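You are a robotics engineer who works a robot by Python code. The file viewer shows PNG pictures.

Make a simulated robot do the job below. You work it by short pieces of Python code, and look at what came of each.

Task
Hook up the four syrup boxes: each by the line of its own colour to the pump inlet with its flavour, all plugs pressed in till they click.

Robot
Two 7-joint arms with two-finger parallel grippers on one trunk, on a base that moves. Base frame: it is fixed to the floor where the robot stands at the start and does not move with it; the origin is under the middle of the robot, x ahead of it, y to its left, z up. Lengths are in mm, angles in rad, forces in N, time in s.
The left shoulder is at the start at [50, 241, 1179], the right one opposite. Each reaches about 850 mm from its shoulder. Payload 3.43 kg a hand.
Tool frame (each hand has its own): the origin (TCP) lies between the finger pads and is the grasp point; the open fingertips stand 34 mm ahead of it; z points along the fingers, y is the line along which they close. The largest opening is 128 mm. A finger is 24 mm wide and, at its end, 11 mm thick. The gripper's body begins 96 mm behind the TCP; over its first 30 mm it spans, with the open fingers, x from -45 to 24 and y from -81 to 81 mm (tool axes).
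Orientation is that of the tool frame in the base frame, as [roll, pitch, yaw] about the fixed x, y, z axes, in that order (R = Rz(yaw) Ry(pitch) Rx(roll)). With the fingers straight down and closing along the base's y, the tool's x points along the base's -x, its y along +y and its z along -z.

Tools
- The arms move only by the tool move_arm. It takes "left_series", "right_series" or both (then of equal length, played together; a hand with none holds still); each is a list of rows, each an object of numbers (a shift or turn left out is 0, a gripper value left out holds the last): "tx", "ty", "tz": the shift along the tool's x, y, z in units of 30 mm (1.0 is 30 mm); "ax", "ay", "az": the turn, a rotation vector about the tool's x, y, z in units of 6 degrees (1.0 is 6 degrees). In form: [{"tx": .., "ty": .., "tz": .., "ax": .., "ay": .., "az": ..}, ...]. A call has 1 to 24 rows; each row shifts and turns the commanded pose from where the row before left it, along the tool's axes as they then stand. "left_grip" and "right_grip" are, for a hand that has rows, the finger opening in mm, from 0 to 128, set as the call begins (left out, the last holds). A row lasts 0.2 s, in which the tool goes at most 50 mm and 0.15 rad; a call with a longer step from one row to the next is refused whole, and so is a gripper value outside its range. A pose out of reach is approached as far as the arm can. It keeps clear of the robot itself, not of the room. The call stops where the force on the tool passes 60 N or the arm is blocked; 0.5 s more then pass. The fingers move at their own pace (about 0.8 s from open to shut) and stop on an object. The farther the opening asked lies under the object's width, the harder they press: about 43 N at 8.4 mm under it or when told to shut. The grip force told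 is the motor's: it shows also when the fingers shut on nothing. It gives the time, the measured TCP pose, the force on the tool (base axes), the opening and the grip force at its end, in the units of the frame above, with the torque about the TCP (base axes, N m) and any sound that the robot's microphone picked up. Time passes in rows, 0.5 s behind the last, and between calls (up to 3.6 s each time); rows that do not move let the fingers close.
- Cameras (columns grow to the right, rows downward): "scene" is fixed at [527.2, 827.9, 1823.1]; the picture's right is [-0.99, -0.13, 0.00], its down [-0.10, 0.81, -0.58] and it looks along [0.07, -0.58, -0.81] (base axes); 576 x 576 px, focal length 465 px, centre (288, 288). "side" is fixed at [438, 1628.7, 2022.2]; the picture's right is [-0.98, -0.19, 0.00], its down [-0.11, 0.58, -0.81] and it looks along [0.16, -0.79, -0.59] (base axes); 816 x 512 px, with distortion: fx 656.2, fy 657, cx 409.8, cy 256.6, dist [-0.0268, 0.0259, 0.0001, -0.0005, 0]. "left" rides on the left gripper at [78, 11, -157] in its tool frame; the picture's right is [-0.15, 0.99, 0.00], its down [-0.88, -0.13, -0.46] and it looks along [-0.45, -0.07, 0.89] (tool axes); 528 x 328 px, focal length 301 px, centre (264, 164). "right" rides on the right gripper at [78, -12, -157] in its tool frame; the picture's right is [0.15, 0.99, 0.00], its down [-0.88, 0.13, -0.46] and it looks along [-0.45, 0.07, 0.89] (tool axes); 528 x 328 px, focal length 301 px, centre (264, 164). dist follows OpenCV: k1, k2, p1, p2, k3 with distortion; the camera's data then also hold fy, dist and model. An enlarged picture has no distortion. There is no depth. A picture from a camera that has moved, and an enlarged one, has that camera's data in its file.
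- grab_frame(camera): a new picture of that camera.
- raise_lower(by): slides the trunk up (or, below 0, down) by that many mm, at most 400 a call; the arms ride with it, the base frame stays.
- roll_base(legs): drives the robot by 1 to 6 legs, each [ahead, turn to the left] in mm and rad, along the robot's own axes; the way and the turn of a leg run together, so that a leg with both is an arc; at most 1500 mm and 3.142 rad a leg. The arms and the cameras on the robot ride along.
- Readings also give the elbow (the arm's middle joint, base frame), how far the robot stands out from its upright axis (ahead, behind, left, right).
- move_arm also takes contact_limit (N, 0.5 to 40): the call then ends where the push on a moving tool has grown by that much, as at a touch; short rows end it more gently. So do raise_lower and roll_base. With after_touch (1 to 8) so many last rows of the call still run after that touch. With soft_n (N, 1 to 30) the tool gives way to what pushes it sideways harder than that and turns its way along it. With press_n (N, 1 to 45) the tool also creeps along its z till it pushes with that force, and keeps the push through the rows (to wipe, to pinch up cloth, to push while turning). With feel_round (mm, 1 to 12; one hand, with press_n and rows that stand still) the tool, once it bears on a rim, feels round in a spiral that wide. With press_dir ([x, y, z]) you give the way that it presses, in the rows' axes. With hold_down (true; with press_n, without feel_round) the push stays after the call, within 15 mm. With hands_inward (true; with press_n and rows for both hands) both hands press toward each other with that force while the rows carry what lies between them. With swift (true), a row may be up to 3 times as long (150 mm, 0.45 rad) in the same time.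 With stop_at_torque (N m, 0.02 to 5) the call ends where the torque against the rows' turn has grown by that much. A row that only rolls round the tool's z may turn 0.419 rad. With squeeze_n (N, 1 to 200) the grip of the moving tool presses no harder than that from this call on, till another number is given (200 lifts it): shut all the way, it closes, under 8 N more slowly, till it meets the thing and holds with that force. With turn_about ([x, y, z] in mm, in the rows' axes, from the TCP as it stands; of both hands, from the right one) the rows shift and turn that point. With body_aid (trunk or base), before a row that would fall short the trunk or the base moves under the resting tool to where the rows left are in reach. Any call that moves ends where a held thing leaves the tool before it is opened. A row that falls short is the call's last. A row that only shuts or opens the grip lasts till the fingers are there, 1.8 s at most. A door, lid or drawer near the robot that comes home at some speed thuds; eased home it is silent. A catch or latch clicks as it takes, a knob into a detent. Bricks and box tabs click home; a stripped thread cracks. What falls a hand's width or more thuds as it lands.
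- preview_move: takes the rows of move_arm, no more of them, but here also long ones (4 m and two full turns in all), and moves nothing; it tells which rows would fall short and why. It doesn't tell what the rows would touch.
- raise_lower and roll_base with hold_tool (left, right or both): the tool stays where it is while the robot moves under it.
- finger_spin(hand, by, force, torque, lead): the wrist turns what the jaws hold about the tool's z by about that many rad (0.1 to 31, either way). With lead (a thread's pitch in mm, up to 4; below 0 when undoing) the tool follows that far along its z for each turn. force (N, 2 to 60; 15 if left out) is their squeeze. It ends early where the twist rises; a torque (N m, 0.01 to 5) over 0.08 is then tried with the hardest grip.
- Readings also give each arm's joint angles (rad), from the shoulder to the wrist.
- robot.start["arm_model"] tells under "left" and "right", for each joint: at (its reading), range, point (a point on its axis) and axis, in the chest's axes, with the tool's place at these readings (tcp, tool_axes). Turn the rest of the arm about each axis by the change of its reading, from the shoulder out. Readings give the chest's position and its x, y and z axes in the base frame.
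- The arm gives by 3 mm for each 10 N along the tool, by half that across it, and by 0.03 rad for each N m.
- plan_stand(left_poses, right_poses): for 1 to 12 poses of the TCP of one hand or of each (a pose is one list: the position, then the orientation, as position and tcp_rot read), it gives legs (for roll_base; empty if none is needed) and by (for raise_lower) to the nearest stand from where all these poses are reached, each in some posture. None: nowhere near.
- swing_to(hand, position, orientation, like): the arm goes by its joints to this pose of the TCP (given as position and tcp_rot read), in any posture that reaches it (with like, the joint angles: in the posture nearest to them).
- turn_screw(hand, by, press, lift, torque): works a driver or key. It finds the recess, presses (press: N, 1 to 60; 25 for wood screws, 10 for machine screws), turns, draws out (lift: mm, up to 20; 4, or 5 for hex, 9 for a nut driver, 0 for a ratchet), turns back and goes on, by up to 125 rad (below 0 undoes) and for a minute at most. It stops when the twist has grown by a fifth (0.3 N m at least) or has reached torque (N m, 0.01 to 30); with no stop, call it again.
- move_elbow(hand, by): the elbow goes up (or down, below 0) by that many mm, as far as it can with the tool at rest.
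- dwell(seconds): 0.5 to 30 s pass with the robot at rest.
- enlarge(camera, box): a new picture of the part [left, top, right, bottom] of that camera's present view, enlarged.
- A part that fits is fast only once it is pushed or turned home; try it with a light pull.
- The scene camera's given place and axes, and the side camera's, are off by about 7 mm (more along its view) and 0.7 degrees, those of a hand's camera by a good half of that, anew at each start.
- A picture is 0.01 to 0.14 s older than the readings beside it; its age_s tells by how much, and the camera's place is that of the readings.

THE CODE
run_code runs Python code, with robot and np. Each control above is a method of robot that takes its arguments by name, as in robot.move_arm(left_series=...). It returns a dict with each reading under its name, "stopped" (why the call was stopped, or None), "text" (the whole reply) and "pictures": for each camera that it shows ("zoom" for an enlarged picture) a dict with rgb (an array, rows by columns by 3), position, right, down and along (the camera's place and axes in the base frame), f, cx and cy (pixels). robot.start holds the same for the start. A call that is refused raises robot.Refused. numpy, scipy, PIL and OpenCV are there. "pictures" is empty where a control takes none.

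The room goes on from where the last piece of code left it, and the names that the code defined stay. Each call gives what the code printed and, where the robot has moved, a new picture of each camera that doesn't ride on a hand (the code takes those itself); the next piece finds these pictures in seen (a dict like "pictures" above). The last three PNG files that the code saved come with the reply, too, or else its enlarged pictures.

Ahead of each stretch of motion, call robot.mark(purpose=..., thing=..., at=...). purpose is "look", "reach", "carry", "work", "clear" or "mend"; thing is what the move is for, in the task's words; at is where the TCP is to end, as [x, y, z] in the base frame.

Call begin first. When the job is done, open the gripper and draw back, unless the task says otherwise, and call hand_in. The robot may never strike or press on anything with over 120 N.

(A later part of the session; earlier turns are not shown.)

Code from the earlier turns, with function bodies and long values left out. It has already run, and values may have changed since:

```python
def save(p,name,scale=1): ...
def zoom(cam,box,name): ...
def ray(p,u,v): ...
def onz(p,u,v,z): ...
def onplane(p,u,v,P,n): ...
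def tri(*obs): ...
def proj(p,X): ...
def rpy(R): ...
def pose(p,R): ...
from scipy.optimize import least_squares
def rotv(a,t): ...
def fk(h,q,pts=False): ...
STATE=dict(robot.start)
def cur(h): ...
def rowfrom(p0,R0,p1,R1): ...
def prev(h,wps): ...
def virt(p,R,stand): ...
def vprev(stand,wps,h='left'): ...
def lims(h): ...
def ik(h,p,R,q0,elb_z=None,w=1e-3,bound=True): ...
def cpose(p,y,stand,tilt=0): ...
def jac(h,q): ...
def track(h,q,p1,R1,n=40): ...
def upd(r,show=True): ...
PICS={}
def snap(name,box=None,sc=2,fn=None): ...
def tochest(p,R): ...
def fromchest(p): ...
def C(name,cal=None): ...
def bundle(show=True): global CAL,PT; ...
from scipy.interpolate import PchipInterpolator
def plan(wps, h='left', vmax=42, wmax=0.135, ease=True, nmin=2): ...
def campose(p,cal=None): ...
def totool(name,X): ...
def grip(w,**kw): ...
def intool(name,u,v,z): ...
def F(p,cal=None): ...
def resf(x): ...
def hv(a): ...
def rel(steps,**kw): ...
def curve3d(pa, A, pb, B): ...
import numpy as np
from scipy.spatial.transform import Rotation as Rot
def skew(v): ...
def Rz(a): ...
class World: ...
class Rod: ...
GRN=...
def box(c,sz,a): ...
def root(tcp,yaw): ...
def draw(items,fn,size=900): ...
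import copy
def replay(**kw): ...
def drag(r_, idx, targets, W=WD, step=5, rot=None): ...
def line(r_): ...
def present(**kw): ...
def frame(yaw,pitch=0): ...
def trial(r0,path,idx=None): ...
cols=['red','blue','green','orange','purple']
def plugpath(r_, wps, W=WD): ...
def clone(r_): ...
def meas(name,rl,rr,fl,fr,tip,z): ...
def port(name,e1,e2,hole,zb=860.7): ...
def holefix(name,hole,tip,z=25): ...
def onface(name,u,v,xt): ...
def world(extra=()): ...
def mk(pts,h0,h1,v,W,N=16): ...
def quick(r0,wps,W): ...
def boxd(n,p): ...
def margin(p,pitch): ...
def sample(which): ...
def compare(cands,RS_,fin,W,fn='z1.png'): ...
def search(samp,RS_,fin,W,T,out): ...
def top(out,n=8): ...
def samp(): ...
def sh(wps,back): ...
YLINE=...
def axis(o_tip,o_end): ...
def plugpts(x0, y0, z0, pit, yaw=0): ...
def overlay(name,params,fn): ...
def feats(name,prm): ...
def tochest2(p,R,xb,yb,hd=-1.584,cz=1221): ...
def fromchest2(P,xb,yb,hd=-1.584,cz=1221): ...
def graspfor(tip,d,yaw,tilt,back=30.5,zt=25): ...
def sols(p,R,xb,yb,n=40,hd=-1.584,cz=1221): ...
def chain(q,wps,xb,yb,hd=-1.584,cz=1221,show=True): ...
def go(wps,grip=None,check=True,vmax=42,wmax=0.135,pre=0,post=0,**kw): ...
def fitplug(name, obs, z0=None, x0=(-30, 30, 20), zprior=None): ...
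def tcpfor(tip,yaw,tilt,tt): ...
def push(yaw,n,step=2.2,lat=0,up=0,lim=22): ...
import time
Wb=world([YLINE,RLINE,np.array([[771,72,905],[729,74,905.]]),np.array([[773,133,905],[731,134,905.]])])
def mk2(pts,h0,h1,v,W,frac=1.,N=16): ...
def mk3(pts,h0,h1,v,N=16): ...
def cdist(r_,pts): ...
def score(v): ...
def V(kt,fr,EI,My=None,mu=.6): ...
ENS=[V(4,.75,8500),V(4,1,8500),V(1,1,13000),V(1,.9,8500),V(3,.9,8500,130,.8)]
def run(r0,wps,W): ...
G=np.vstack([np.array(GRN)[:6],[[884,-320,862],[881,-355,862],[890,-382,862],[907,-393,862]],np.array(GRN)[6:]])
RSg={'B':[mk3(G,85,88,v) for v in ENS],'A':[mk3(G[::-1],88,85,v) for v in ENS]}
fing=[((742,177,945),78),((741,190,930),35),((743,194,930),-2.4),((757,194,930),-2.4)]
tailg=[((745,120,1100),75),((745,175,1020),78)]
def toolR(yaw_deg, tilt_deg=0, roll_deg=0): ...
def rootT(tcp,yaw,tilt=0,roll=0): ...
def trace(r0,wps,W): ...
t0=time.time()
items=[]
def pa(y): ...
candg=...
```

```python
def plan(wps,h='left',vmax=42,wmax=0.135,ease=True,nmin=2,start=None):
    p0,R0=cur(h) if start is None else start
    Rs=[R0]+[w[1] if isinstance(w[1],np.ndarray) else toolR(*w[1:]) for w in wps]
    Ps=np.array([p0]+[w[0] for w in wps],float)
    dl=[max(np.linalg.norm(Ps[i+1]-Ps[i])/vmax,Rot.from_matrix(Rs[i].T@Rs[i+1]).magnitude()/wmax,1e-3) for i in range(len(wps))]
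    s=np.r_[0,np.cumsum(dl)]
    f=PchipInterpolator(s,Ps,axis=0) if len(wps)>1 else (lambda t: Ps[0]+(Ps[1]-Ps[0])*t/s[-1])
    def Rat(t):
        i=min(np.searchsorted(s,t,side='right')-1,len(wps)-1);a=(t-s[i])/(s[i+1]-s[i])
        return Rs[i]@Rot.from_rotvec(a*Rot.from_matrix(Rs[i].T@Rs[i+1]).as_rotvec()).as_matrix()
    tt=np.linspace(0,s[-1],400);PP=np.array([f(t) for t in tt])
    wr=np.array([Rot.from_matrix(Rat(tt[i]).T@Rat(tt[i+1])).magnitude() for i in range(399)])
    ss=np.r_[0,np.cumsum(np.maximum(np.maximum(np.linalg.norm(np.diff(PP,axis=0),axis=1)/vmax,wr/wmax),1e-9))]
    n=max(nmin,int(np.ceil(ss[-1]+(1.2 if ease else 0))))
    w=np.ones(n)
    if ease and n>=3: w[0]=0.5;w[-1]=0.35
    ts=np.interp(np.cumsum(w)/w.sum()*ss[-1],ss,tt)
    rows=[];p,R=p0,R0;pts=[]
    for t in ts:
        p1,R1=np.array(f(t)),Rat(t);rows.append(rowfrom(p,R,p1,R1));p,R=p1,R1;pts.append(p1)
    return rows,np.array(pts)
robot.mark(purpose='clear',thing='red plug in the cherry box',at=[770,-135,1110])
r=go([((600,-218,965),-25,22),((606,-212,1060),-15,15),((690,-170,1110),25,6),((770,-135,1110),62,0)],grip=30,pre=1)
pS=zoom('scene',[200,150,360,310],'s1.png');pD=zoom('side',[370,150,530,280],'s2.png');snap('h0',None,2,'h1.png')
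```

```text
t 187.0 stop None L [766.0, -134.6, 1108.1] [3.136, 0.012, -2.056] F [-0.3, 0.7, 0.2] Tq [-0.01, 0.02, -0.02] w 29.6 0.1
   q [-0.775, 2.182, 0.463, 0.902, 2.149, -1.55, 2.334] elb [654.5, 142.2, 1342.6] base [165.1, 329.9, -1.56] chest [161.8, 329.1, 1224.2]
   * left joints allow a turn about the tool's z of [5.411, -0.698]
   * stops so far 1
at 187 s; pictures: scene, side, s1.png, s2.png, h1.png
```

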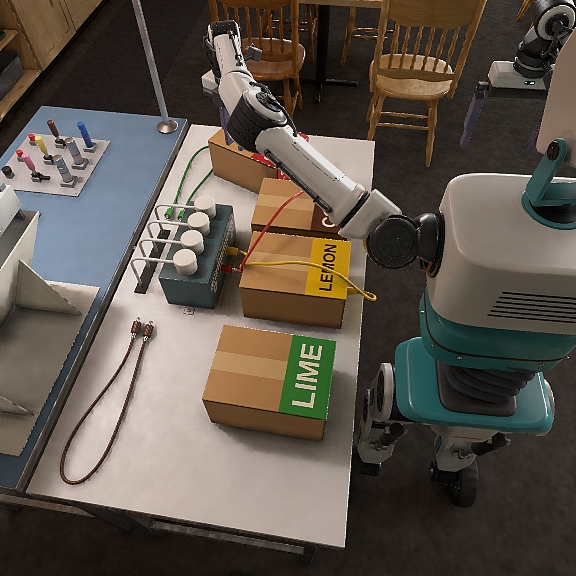

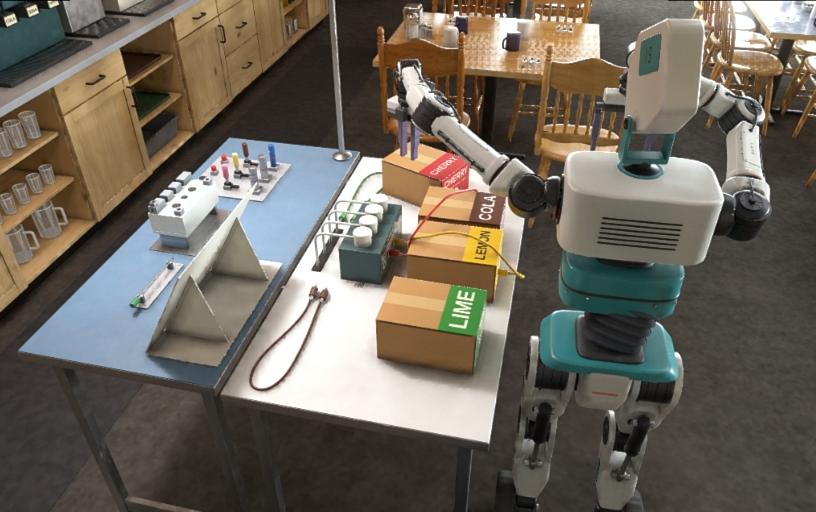

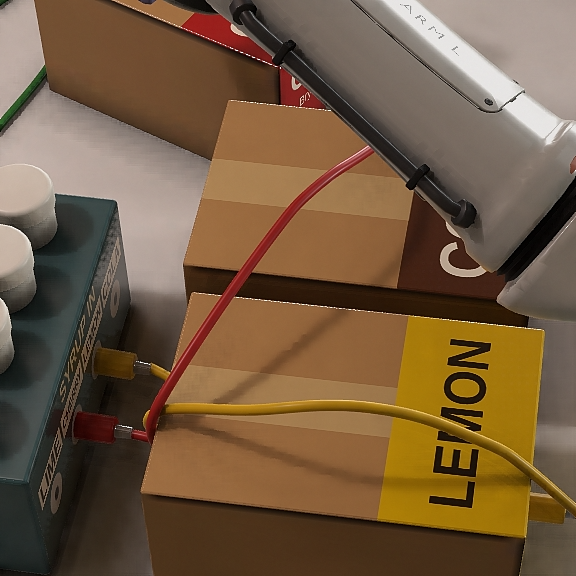

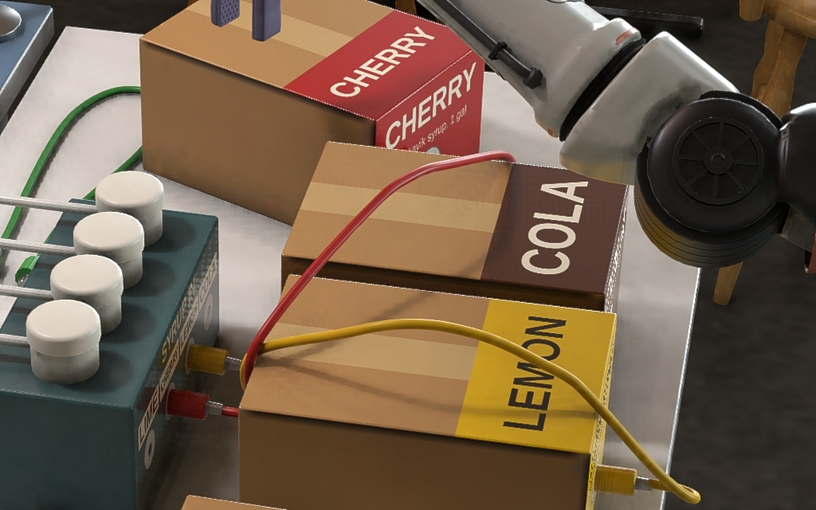

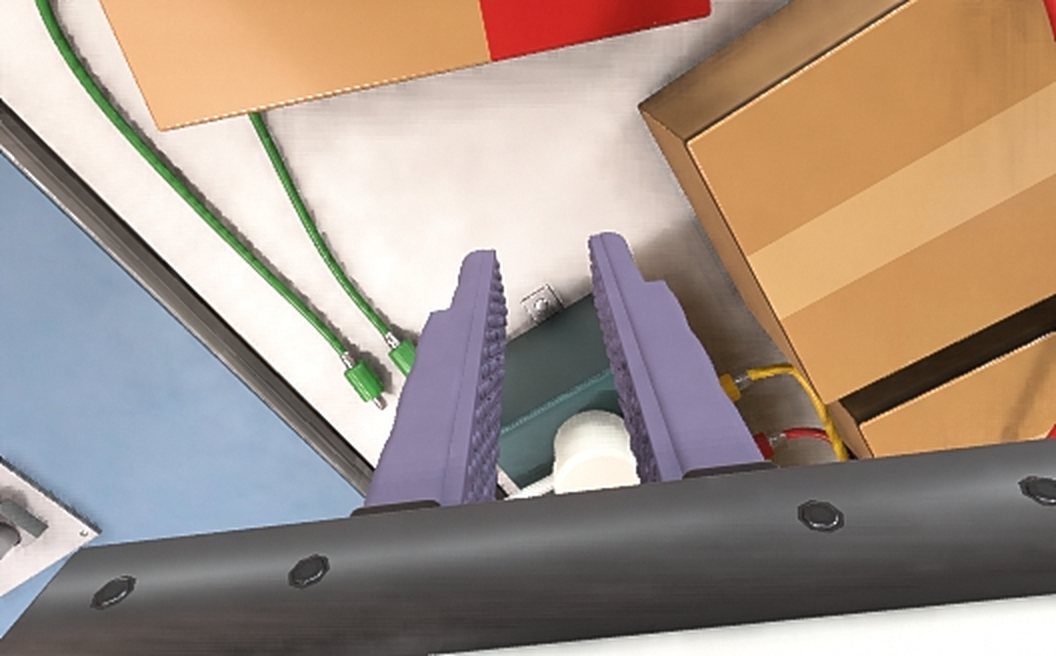

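```python
rl=curve3d(F(pS),[(152,425),(175,378),(215,315),(255,258),(300,202),(340,168),(370,151)],F(pD),[(245,390),(252,350),(285,298),(330,250),(385,193),(420,173),(470,160),(505,156),(514,161)])
yl=curve3d(F(pS),[(170,409),(250,409),(330,405),(400,412),(470,440),(530,475)],F(pD),[(245,365),(265,347),(330,335),(400,325),(450,327),(520,350),(580,388),(640,455),(695,498)])
print(rl.round());print(yl.round())
```

```text
[[ 709.  170.  959.    0.]
 [ 686.  185. 1028.    0.]
 [ 668.  140. 1039.    0.]
 [ 649.   94. 1045.    0.]
 [ 625.   49. 1054.    0.]
 [ 604.    6. 1045.    0.]
 [ 586.  -21. 1038.    0.]]
[[ 691.  189. 1001.    0.]
 [ 636.  208. 1033.    0.]
 [ 587.  211. 1048.    0.]
 [ 545.  206. 1041.    0.]
 [ 502.  214. 1031.    0.]
 [ 463.  214. 1002.    0.]]
at 187 s; pictures: none, as the robot has not moved
```

```python
RLINE=np.array([[731,134,905],[704,150,915],[708,172,955],[700,190,1000],[686,180,1030],[668,140,1045],[649,94,1050],[625,49,1054],[604,6,1045],[580,-35,1034],[540,-112,1000],[535,-170,940],[594,-216,905.]])
Wb=world([YLINE,RLINE,np.array([[771,72,905],[729,74,905.]]),np.array([[773,133,905],[731,134,905.]])])
t0=time.time()
st=[((937,-77,896),85),((915,-110,1080),80)]
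candg={'D1':('B',st+[((600,-300,1350),40,0,-35),((640,-50,1250),55,0,-15)]+tailg),
       'D2':('B',st+[((600,-250,1300),50,0,-25),((640,-30,1230),60,0,-10)]+tailg),
       'D3':('B',st+[((650,-300,1400),20,0,-35),((660,-50,1280),45,0,-15)]+tailg),
       'D4':('A',[((973,-84,896),88),((940,-110,1080),85),((620,-300,1400),80,0,-35),((650,-50,1280),75,0,-15)]+tailg),
       'D5':('A',[((973,-84,896),88),((940,-110,1080),85),((650,-330,1400),130,0,-35),((670,-50,1280),100,0,-15)]+tailg)}
compare(candg,RSg,fing,Wb);print(time.time()-t0)
```

```text
D1 red:  | [587, -325, 874] y-107 p-24 m-13 | [588, -305, 875] y-98 p-27 m-22 | [695, -145, 876] y-114 p-32 m-8 | [515, -307, 873] y-92 p-23 m49 | [521, -309, 874] y-90 p-26 m44
D2 blue:  | [587, -322, 873] y-110 p-24 m-15 | [589, -300, 875] y-98 p-28 m-21 | [522, -271, 875] y-91 p-29 m51 | [599, -276, 873] y-115 p-22 m-20 | [603, -272, 873] y-117 p-23 m-21
D3 green:  | [522, -300, 875] y-90 p-28 m43 | [533, -282, 876] y-86 p-31 m37 | [821, -37, 885] y-15 p-72 m-30 | [385, -159, 863] y-138 p-51 m-30 | [586, -316, 873] y-101 p-23 m-18
D4 orange:  | [925, -344, 873] y-62 p-23 m44 | [448, -121, 870] y-170 p-2 m-6 | [534, -137, 874] y-168 p-26 m0 | [444, -133, 870] y-165 p0 m4 | [431, -144, 870] y-162 p0 m9
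D5 purple:  | [763, -143, 876] y-7 p-32 m21 | [500, -120, 874] y-172 p-25 m-17 | [552, -140, 873] y-166 p-24 m2 | [445, -119, 870] y-172 p0 m-5 | [763, -90, 900] y-59 p-49 m-30
167.41964530944824
at 187 s; pictures: z1.png
```

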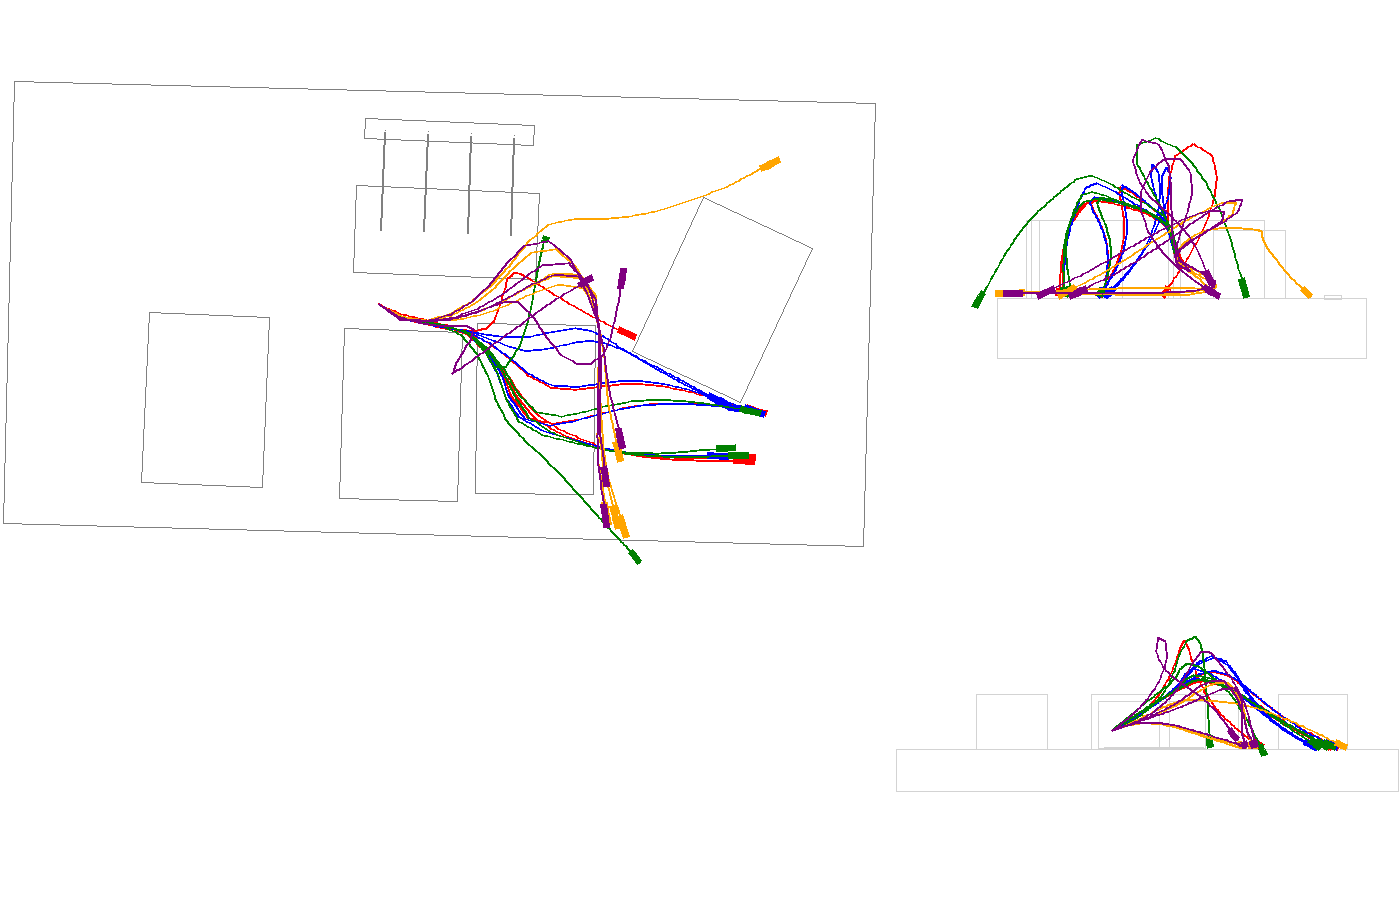

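```python
t0=time.time()
ENS2=[V(4,.75,8500),V(4,1,8500),V(1,.9,8500),V(3,.9,8500,100,.8),V(2,.85,8500,60,.8)]
RSg={'B':[mk3(G,85,88,v) for v in ENS2],'A':[mk3(G[::-1],88,85,v) for v in ENS2]}
st=[((937,-77,896),85),((930,-100,1100),70)]
items=[]
for nm,pth,c in [('E1',st+[((900,-200,1580),20,20,-40),((850,-200,1500),20,20,-30),((790,-20,1300),40,10,-15)],'red'),
                 ('E2',st+[((850,-260,1580),30,0,-60),((800,-260,1500),30,0,-50),((770,-50,1300),50,0,-20)],'blue'),
                 ('E3',st+[((800,-330,1400),30,0,-40),((760,-300,1400),30,0,-40),((750,-50,1250),50,0,-20)],'green')]:
    print(nm)
    for r0 in RSg['B']:
        r1,s=trace(r0,pth+tailg+fing,Wb);ss=s.split('|');print('  ','|'.join(ss[2:5]+ss[6:7]+ss[-2:]));items.append((line(r1),c))
draw(items,'z1.png');print(time.time()-t0)
```

```text
E1
    [800, -379, 1018] y-90 p-57 | [693, -380, 960] y-98 p-54 | [714, -400, 975] y-63 p-20 | [732, -387, 993] y-60 p-1 | [718, -381, 995] y-85 p-1 |
    [739, -383, 1090] y-100 p-49 | [713, -384, 1016] y-88 p-49 | [716, -371, 997] y-67 p-14 | [814, -266, 1000] y-40 p2 | [869, -101, 875] y0 p-30 |
    [803, -371, 1067] y-69 p-56 | [779, -378, 1012] y-57 p-50 | [790, -353, 1001] y-50 p-10 | [827, -289, 1000] y-40 p2 | [838, -269, 999] y-52 p0 |
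    [733, -370, 1056] y-105 p-54 | [702, -373, 981] y-95 p-54 | [710, -381, 985] y-66 p-17 | [716, -381, 994] y-66 p0 | [709, -362, 999] y-86 p0 |
    [819, -384, 1023] y-87 p-58 | [814, -390, 1005] y-62 p-42 | [815, -389, 1000] y-60 p1 | [885, -42, 872] y26 p-16 | [897, -36, 873] y16 p-24 |
E2
    [645, -452, 1043] y-122 p-60 | [606, -460, 964] y-112 p-59 | [687, -416, 895] y-58 p-46 | [666, -427, 969] y-78 p-15 | [659, -385, 983] y-102 p-11 |
    [647, -486, 1114] y-111 p-47 | [619, -494, 1040] y-99 p-47 | [709, -392, 954] y-54 p-35 | [698, -370, 994] y-71 p-2 | [810, -238, 1000] y-49 p-1 |
    [744, -485, 1102] y-65 p-55 | [716, -472, 1029] y-51 p-55 | [730, -394, 943] y-45 p-42 | [738, -390, 994] y-66 p0 | [741, -331, 1000] y-79 p-1 |
    [646, -473, 1081] y-115 p-53 | [613, -482, 1004] y-104 p-52 | [703, -403, 925] y-54 p-41 | [680, -381, 987] y-71 p-8 | [747, -291, 1000] y-59 p-1 |
    [798, -496, 1041] y-79 p-57 | [756, -479, 956] y-73 p-57 | [790, -447, 947] y-52 p-28 | [787, -413, 995] y-67 p0 | [756, -401, 994] y-86 p0 |
E3
    [943, -392, 880] y-17 p-42 | [592, -506, 861] y-100 p-60 | [614, -502, 854] y-89 p-35 | [604, -410, 873] y-84 p-21 | [588, -322, 874] y-107 p-28 |
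    [652, -564, 947] y-82 p-48 | [609, -537, 946] y-84 p-48 | [708, -392, 895] y-41 p-45 | [728, -385, 995] y-74 p0 | [854, -255, 1000] y-53 p-1 |
    [728, -523, 927] y-42 p-57 | [691, -498, 930] y-41 p-56 | [726, -380, 881] y-30 p-47 | [687, -423, 977] y-77 p-12 | [708, -378, 995] y-95 p0 |
    [648, -553, 900] y-90 p-53 | [607, -529, 902] y-90 p-53 | [659, -413, 878] y-59 p-36 | [609, -360, 873] y-76 p-22 | [509, -319, 873] y-96 p-24 |
    [982, -343, 882] y16 p-41 | [814, -502, 858] y-41 p-54 | [794, -507, 846] y-58 p-40 | [754, -468, 967] y-78 p-15 | [748, -431, 990] y-89 p-3 |
102.63728857040405
at 187 s; pictures: z1.png
```

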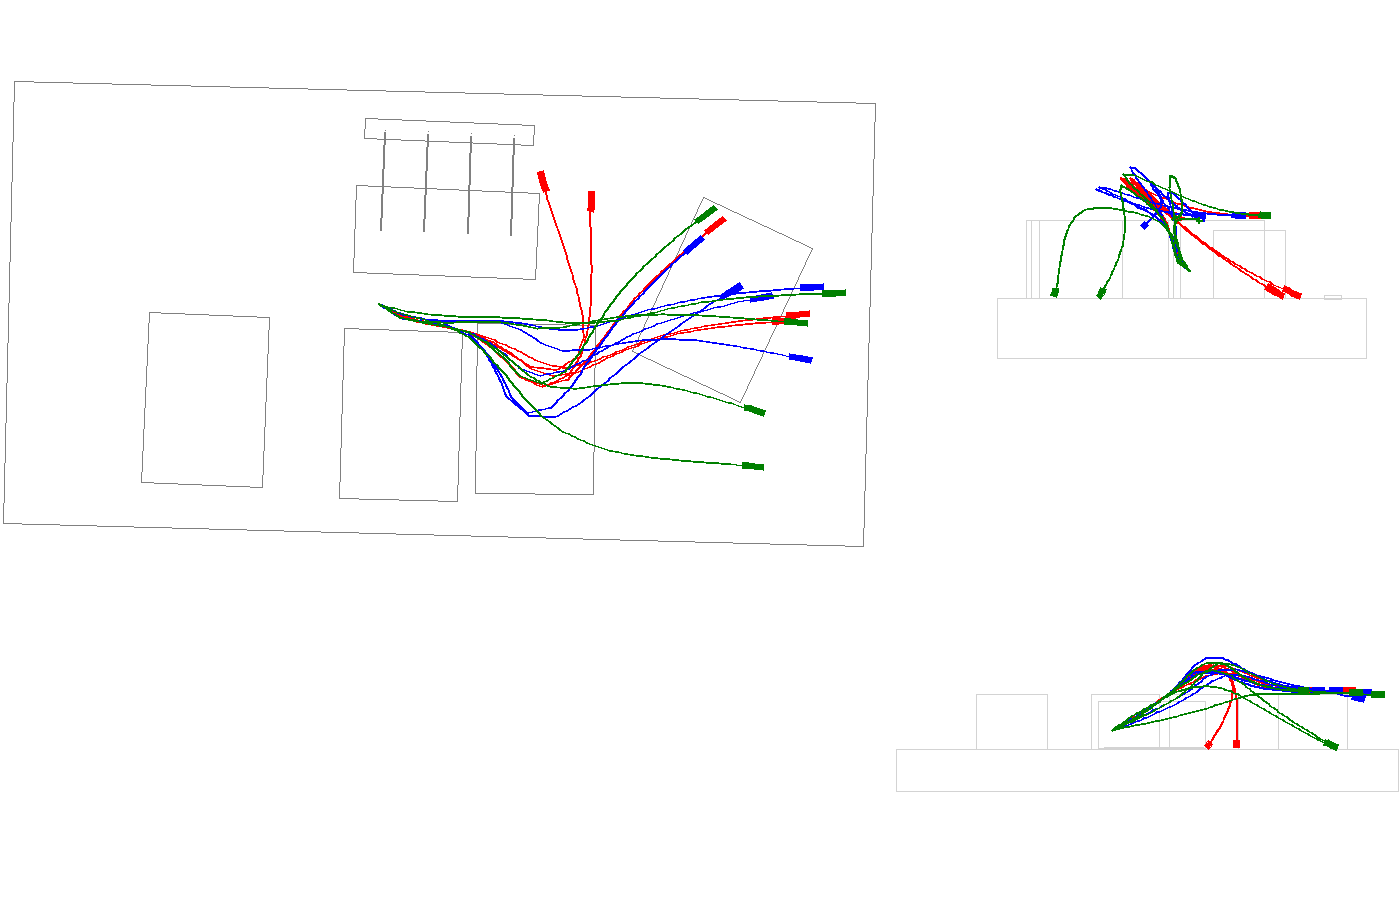

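```python
t0=time.time()
st=[((973,-84,896),88),((950,-100,1100),105)]
items=[]
for nm,pth,c in [('F1',st+[((760,-260,1560),170,0,55),((770,-260,1480),170,0,45),((770,-50,1300),130,0,20)],'red'),
                 ('F2',st+[((840,-280,1540),170,0,45),((850,-270,1480),170,0,40),((800,-50,1300),130,0,20)],'blue'),
                 ('F3',st+[((800,-330,1500),140,0,30),((820,-300,1450),140,0,30),((800,-50,1280),115,0,10)],'green')]:
    print(nm)
    for r0 in RSg['A']:
        r1,s=trace(r0,pth+tailg+fing,Wb);ss=s.split('|');print('  ','|'.join(ss[2:5]+ss[6:7]+ss[-2:]));items.append((line(r1),c))
draw(items,'z1.png');print(time.time()-t0)
```

```text
F1
    [1022, -389, 1021] y-42 p-67 | [1021, -400, 942] y-51 p-67 | [971, -389, 879] y-80 p-41 | [851, -396, 872] y-101 p-14 | [925, -349, 873] y-62 p-23 |
    [824, -300, 1256] y169 p-59 | [831, -302, 1176] y169 p-58 | [755, -154, 967] y150 p-58 | [717, -61, 885] y-98 p-68 | [778, -43, 882] y-50 p-54 |
    [897, -443, 1093] y-111 p-64 | [889, -431, 1018] y-121 p-64 | [849, -349, 883] y-115 p-56 | [860, -366, 872] y-101 p-16 | [896, -264, 870] y-48 p-5 |
    [1008, -416, 1050] y-51 p-62 | [1002, -423, 973] y-61 p-62 | [839, -371, 881] y-112 p-47 | [852, -377, 873] y-103 p-24 | [921, -328, 871] y-60 p-12 |
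    [919, -418, 1005] y-67 p-67 | [919, -408, 926] y-73 p-67 | [845, -359, 879] y-107 p-40 | [851, -361, 872] y-106 p-16 | [897, -330, 872] y-78 p-16 |
F2
    [1089, -418, 1000] y-51 p-67 | [1093, -414, 943] y-56 p-67 | [1026, -378, 851] y-73 p-50 | [1026, -377, 850] y-70 p-25 | [925, -350, 873] y-63 p-23 |
    [900, -326, 1231] y171 p-58 | [909, -319, 1172] y172 p-58 | [785, -155, 966] y151 p-58 | [753, 104, 875] y77 p-30 | [747, 175, 871] y79 p-10 |
    [960, -450, 1073] y-120 p-65 | [962, -434, 1018] y-125 p-65 | [867, -314, 884] y-129 p-62 | [879, -340, 872] y-92 p-16 | [896, -265, 871] y-50 p-8 |
    [1076, -447, 1036] y-62 p-62 | [1077, -443, 980] y-67 p-62 | [842, -365, 881] y-119 p-47 | [851, -371, 873] y-105 p-23 | [922, -336, 873] y-62 p-22 |
    [989, -443, 991] y-77 p-67 | [992, -429, 932] y-80 p-66 | [853, -360, 876] y-103 p-32 | [849, -362, 871] y-108 p-14 | [907, -318, 872] y-70 p-18 |
F3
    [780, -201, 889] y144 p-61 | [853, -234, 884] y142 p-51 | [853, -234, 884] y144 p-64 | [792, -161, 873] y-24 p-25 | [785, -173, 873] y-17 p-22 |
    [812, -416, 1177] y152 p-58 | [833, -384, 1133] y149 p-58 | [736, -175, 996] y151 p-50 | [664, -122, 886] y-152 p-74 | [652, -161, 877] y-138 p-36 |
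    [816, -509, 1030] y-161 p-66 | [832, -482, 987] y-163 p-65 | [835, -380, 882] y-120 p-53 | [861, -386, 873] y-97 p-22 | [910, -296, 871] y-56 p-10 |
    [931, -375, 920] y13 p-87 | [912, -546, 945] y-105 p-62 | [818, -415, 879] y-115 p-42 | [857, -403, 875] y-97 p-23 | [920, -342, 872] y-66 p-19 |
    [866, -447, 921] y-116 p-76 | [866, -487, 892] y-116 p-68 | [806, -427, 877] y-115 p-34 | [846, -406, 872] y-101 p-16 | [922, -333, 872] y-62 p-16 |
101.9027488231659
at 187 s; pictures: z1.png
```

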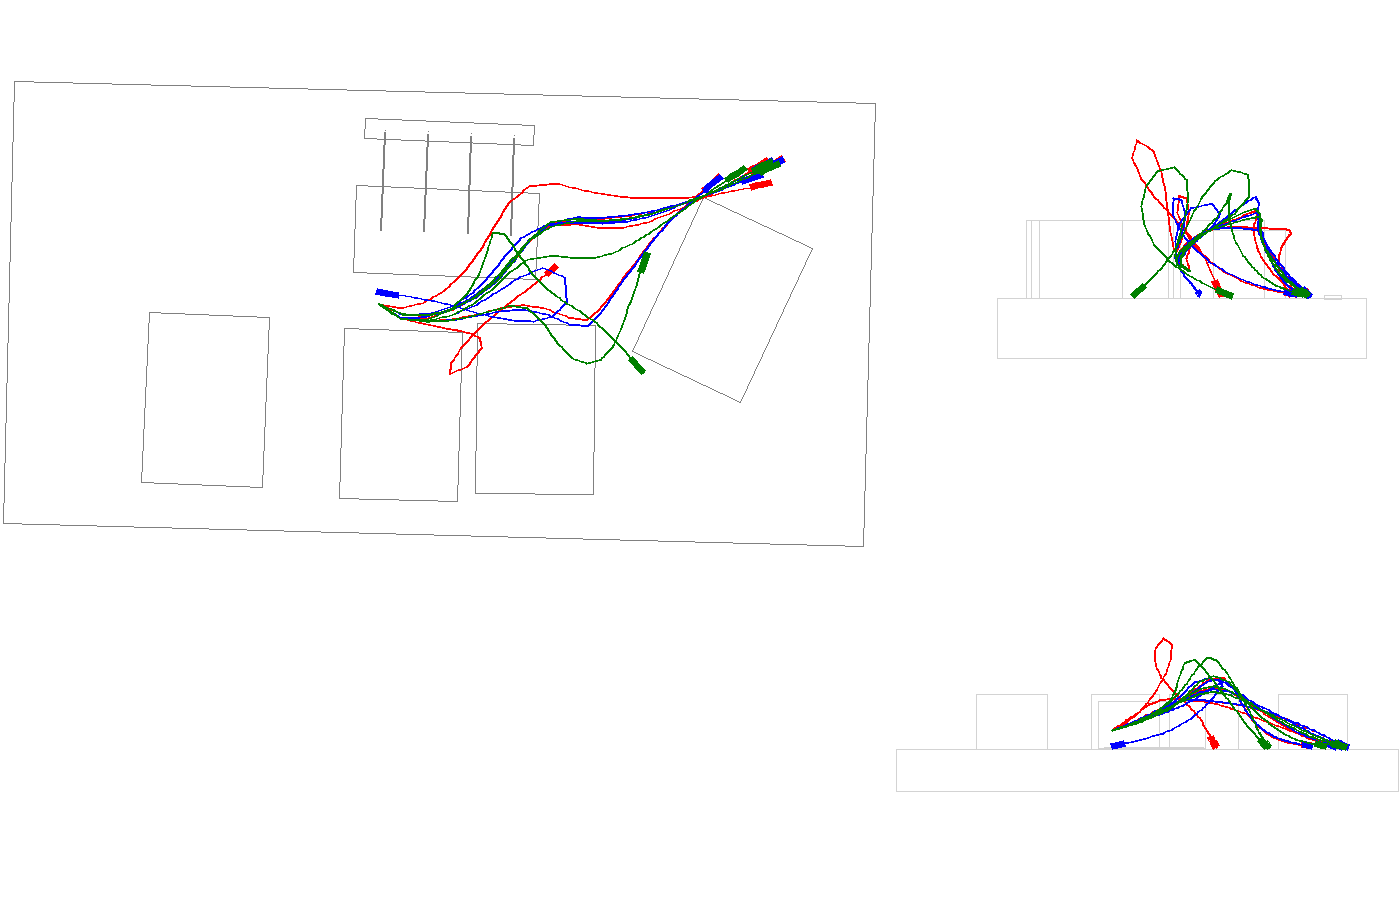

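```python
robot.mark(purpose='reach',thing='first green plug',at=[936,-82,896])
r=upd(robot.roll_base(legs=[[225,0]],hold_tool='left'))
r=go([((860,-105,1075),78,0),((925,-86,1000),85,0),((935,-84,945),85,0)],grip=28)
snap('h1z',[215,95,335,215],2,'h1.png')
pS=zoom('scene',[150,180,210,240],'s1.png');pD=zoom('side',[325,190,385,230],'s2.png')
```

```text
t 189.9 stop None L [765.4, -134.4, 1107.6] [3.136, 0.012, -2.056] F [-1.0, 0.2, -0.4] Tq [-0.02, 0.0, -0.02] w 29.6 0.1
   q [-0.012, 1.77, 0.166, 1.421, 1.747, -1.761, 2.529] elb [710.0, 151.5, 1287.9] base [164.7, 217.2, -1.558] chest [164.6, 217.2, 1222.8]
   * stops so far 1
   * cut short leg 1
t 192.0 stop None L [936.5, -84.5, 949.0] [3.141, -0.002, -1.662] F [0.0, 0.0, -0.3] Tq [0.06, 0.01, -0.01] w 28.5 0.1
   q [-0.97, 1.806, 0.34, 0.663, 2.178, -1.304, 2.201] elb [705.9, 95.9, 1254.0] base [164.7, 217.1, -1.558] chest [164.6, 216.8, 1222.8]
   * left joints allow a turn about the tool's z of [5.236, -0.873]
   * stops so far 1
at 192 s; pictures: scene, side, h1.png, s1.png, s2.png
```

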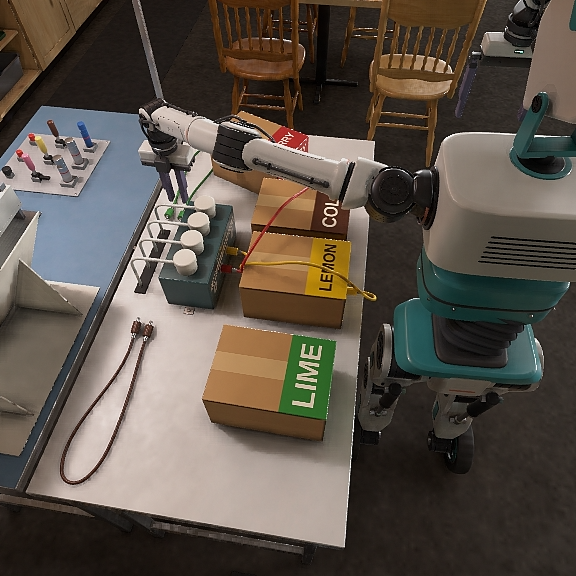

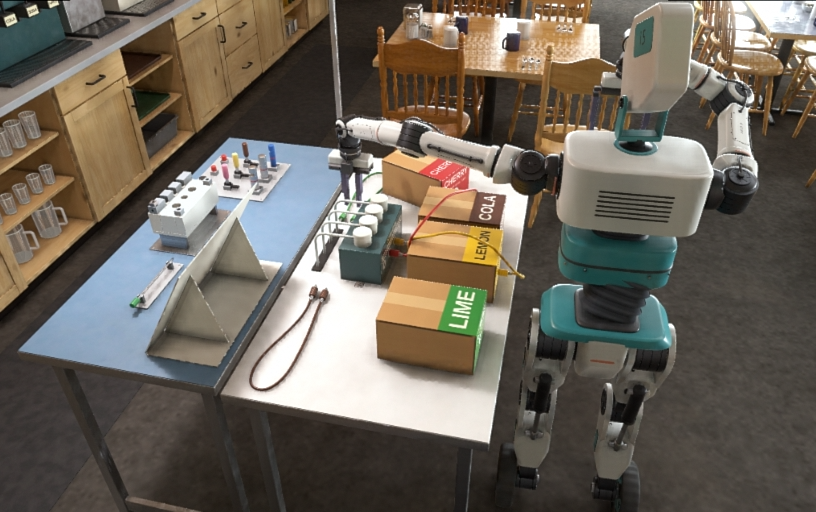

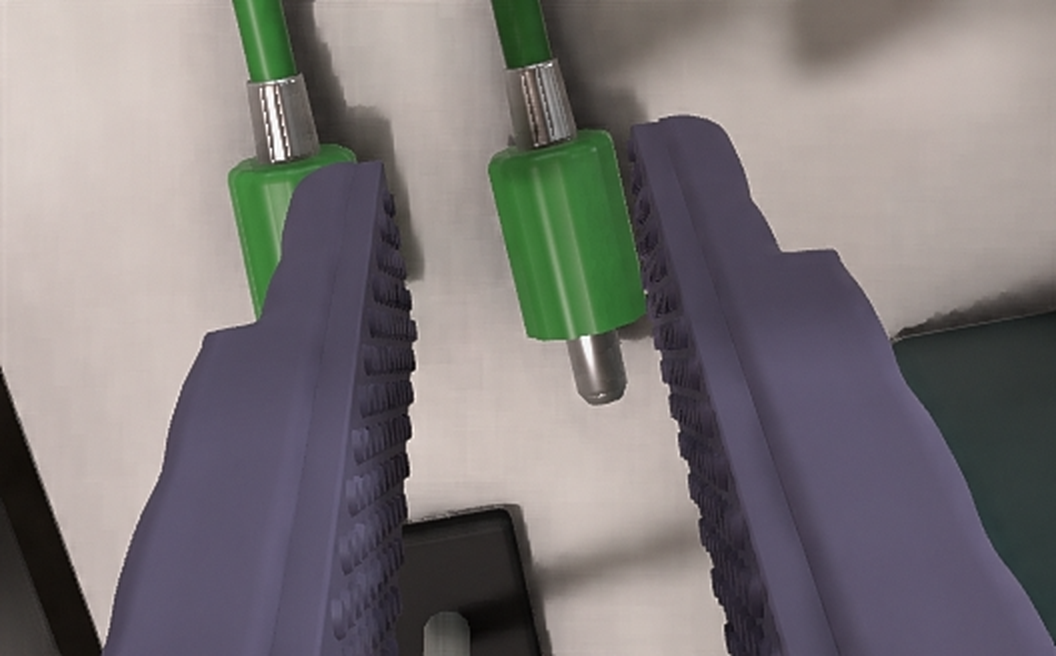

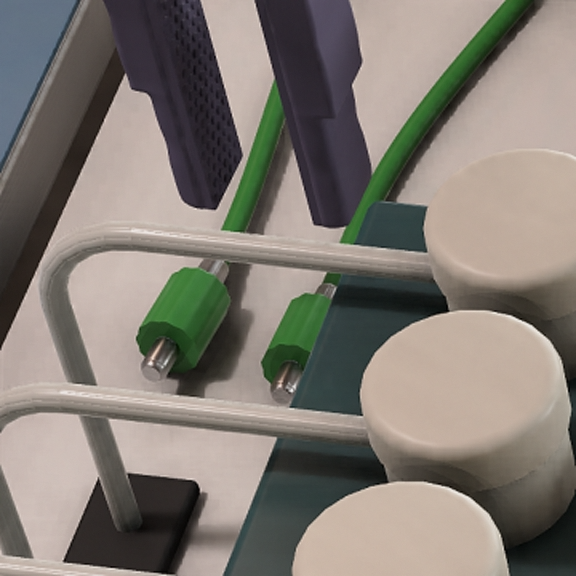

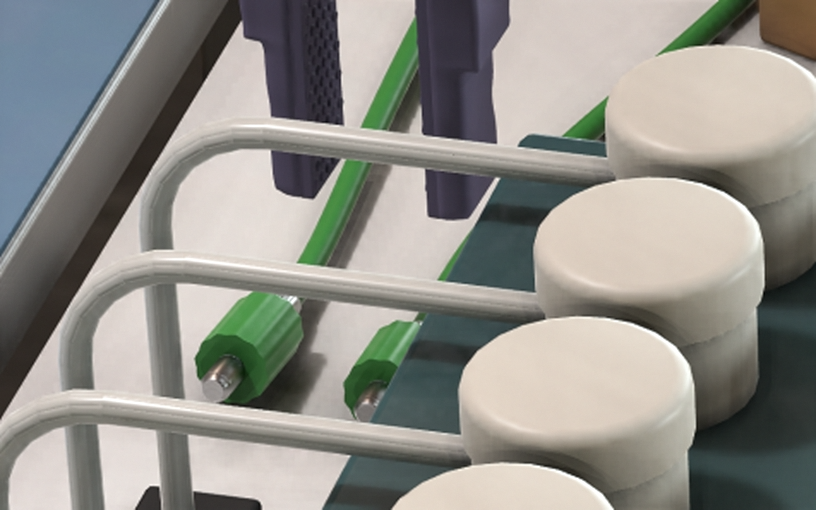

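```python
print(STATE.get('cut short'), r['text'][:200])
T,e=tri((C('h1z'),600,393),(F(pS),283,394));print(T,e,totool('h1z',T))
_,_,Rt,tp=campose(PICS['h1z'])
def fit5(name,obs,uo,x0,zprior=None):
    # obs rows as in feats; uo = (u of tip centre, u of ferrule end centre)
    _,_,Rt,tp=campose(PICS[name]);c=C(name)
    def f(x):
        ft=feats(name,x);e=[ft[k]-v for k,v in obs.items()];rg=plugpts(*x)
        e+=[proj(c,tp+Rt@rg[0][:-1].mean(0))[0]-uo[0],proj(c,tp+Rt@rg[6][:-1].mean(0))[0]-uo[1]]
        if zprior is not None: e.append(8*(min((tp+r@Rt.T)[:,2].min() for r in rg)-zprior))
        return e
    s=least_squares(f,x0);print(s.x,np.round(s.fun,1));x=s.x
    rg=plugpts(*x);tip=tp+Rt@rg[0][:-1].mean(0);end=tp+Rt@rg[6][:-1].mean(0);d=(tip-end)/52.5
    yaw=np.degrees(np.arctan2(d[1],d[0]));pit=np.degrees(np.arcsin(d[2]));print('tip',tip,'yaw %.1f pitch(up+) %.1f'%(yaw,pit))
    return x,tip,d,yaw,pit
x,tip,d,yaw,pit=fit5('h1z',dict(tipend=405-3,front=339+2,reartop=158,ferend=68),(600,530),(-33,6,78,-5,3),zprior=860.4)
overlay('h1z',[(x,'red')],'h1.png')
```

```text
leg 1 time: 192.0
left_position: [936.5, -84.5, 949.0]
left_tcp_rot: [3.141, -0.002, -1.662]
left_ft_force: [0.0, 0.0, -0.3]
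left_wrist_torque: [0.06, 0.01, -0.01]
left_gripper_width: 28.5
left_gripper_forc
[932.22 -39.61 875.51] [0.3, 0.3] [-44.05   8.56  73.19]
[-43.84   8.25  72.12  -9.8    4.41] [ 0.4 -1.3  0.1  0.7 -0.1  0.1  0.1]
tip [932.5  -39.85 876.57] yaw 89.2 pitch(up+) 9.7
at 192 s; pictures: h1.png
```

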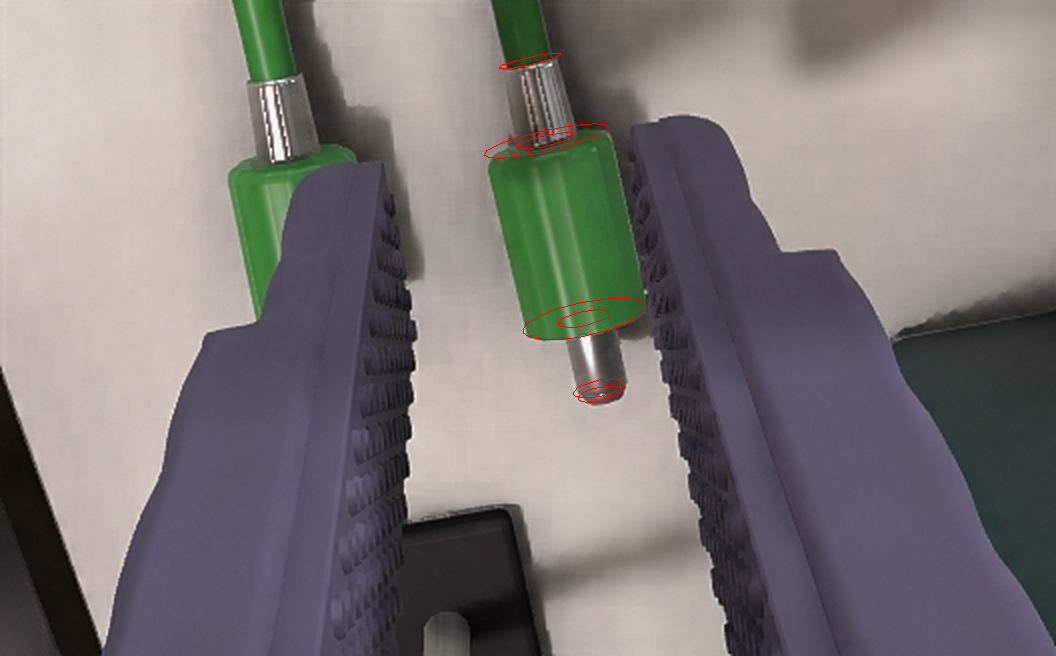

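```python
Pg,Rg=graspfor(tip,d,89.2,9,back=30.5,zt=25.8);print(Pg)
def pv(wps):
    return prev('left',[(w[0],toolR(*w[1:])) for w in wps])['text']
print(pv([(Pg+[0,-3,20],89.2,9),(Pg,89.2,9)]))
print(pv([(Pg,89.2,9),((925,-85,1000),85,5),((900,-110,1150),70,0,-20),((860,-190,1380),45,0,-50),((830,-240,1520),30,0,-65)]))
```

```text
[932.01 -73.95 896.94]
left hand would fall short: row 1, 2 (row 1: joint 1 at its end (1 is at the shoulder); short by 13.0 mm and 0.07 rad; another posture of the arm reaches the last pose; with body_aid the robot looks for a place from which the rows are in reach)
left hand would fall short: row 1 (row 1: joint 1 at its end (1 is at the shoulder); short by 24.0 mm and 0.087 rad; another posture of the arm reaches the last pose; with body_aid the robot looks for a place from which the rows are in reach)
at 192 s; pictures: scene, side
```

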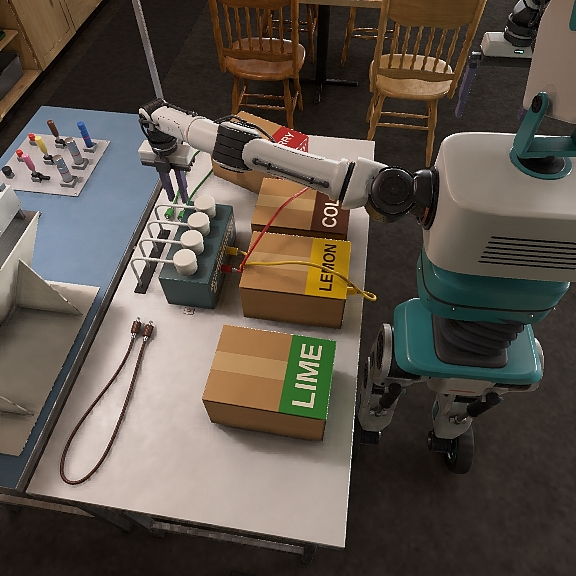

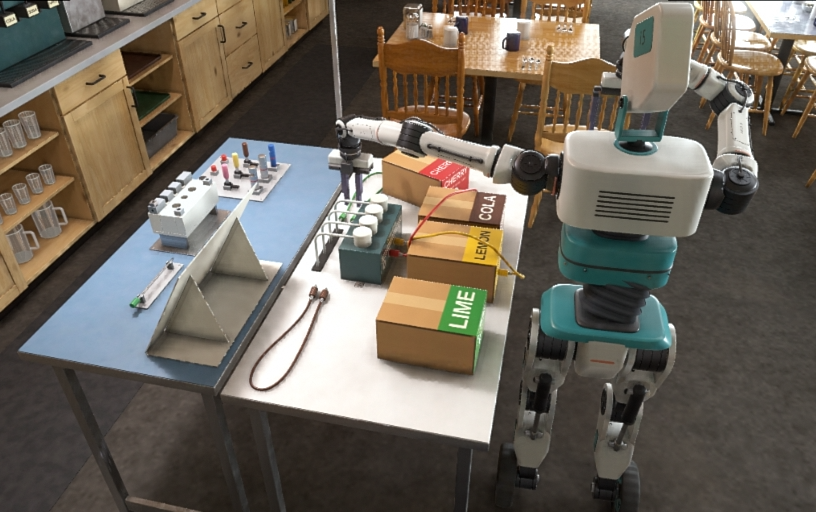

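```python
r=upd(robot.roll_base(legs=[[105,0]],hold_tool='left'));print(r['text'][-400:])
print(pv([(Pg+[0,-3,20],89.2,9),(Pg,89.2,9),((925,-85,1000),85,5),((900,-110,1150),70,0,-20),((860,-190,1380),45,0,-50),((830,-240,1520),30,0,-65)]))
snap('h2z',[215,95,335,215],2,'h1.png')
```

```text
t 196.3 stop None L [936.3, -84.4, 948.8] [3.141, -0.002, -1.662] F [-0.1, 0.2, 0.5] Tq [0.01, -0.01, 0.0] w 28.5 0.1
   q [-0.543, 1.236, 0.962, 1.023, 1.117, -1.737, 2.217] elb [705.1, 101.5, 1143.2] base [165.3, 117.0, -1.563] chest [165.4, 112.4, 1223.8]
   * stops so far 1
ht_gripper_force: 0.1
right_joint angles: [1.902, 0.148, -1.197, 1.534, -1.229, 1.983, -1.621]
right_elbow: [-99.4, -232.0, 1332.3]
trunk travel left (down, up): [-395.0, 6.0]
robot x, y, heading: [165.3, 117.0, -1.563]
stands out: [418.0, 280.0, 837.0, 332.0]
chest position: [165.4, 112.4, 1223.8]
chest axes: [[0.0108, -0.9999, -0.0003], [0.9999, 0.0108, 0.0], [0.0, -0.0003, 1.0]]
stops so far: 1
every row is in reach
at 196 s; pictures: scene, side, h1.png
```

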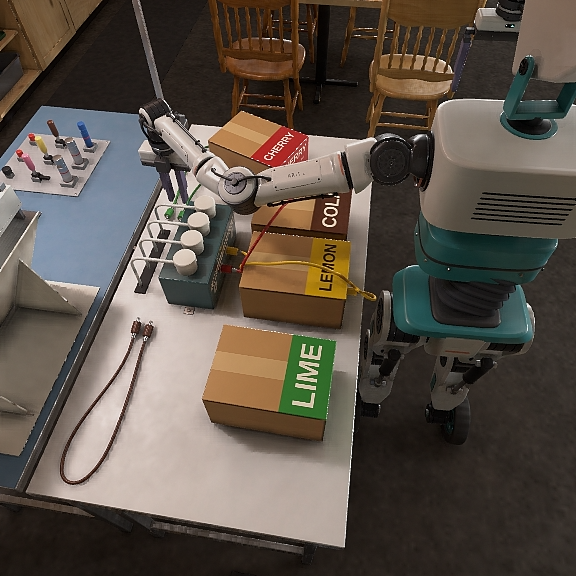

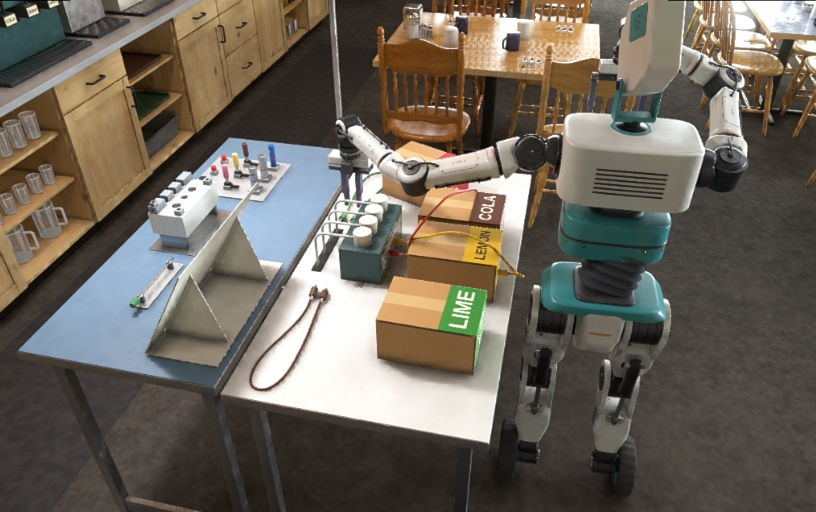

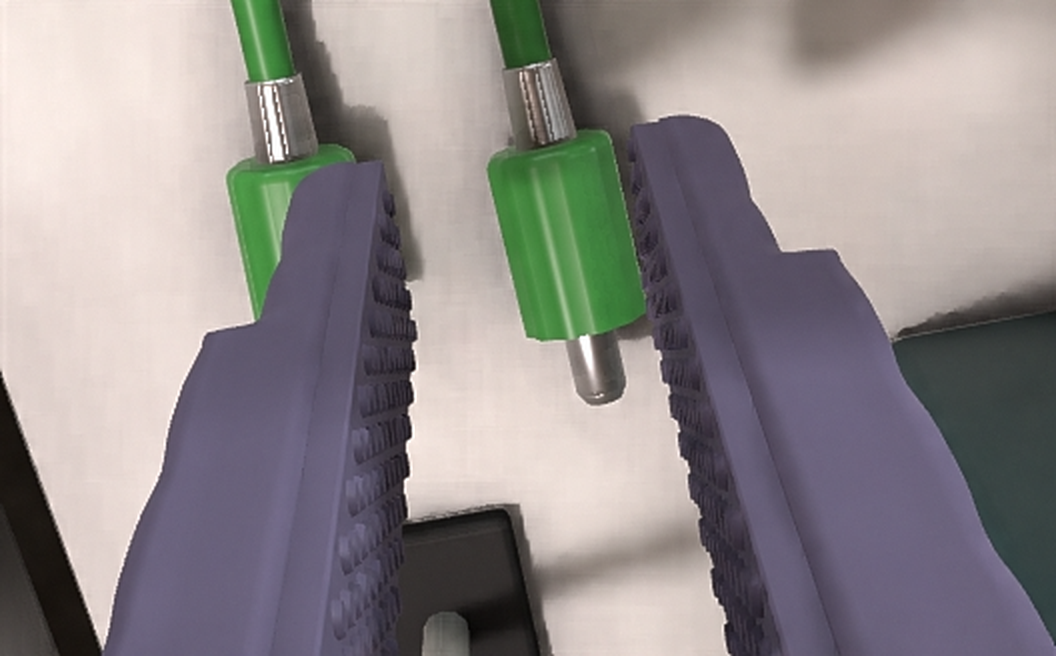

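```python
r=upd(robot.move_elbow(hand='left',by=90))
r=go([(Pg+[0,-2,22],89.2,9),(Pg+[0,0,0.4],89.2,9)],vmax=16)
if r is not None:
    snap('h3z',[215,115,335,205],2,'h1.png')
```

```text
t 197.7 stop None L [936.2, -84.4, 948.8] [3.141, -0.002, -1.662] F [0.0, 0.0, 0.6] Tq [-0.01, 0.01, -0.01] w 28.5 0.0
   q [-1.037, 1.319, 1.131, 1.023, 1.421, -1.571, 2.269] elb [710.6, 114.2, 1190.2] base [165.3, 117.0, -1.563] chest [165.9, 113.5, 1224.5]
   * left hand out of reach, approached as far as the arm can row 1
   * stops so far 1
t 199.0 stop None L [931.1, -73.6, 897.8] [-3.14, 0.159, -1.582] F [0.4, 0.3, 0.2] Tq [0.02, 0.01, 0.01] w 28.5 0.0
   q [-0.82, 1.391, 0.695, 0.944, 1.436, -1.504, 2.384] elb [714.5, 88.6, 1186.4] base [165.3, 117.0, -1.563] chest [166.0, 113.4, 1224.7]
   * left joints allow a turn about the tool's z of [5.236, -0.524]
   * stops so far 1
at 199 s; pictures: scene, side, h1.png
```

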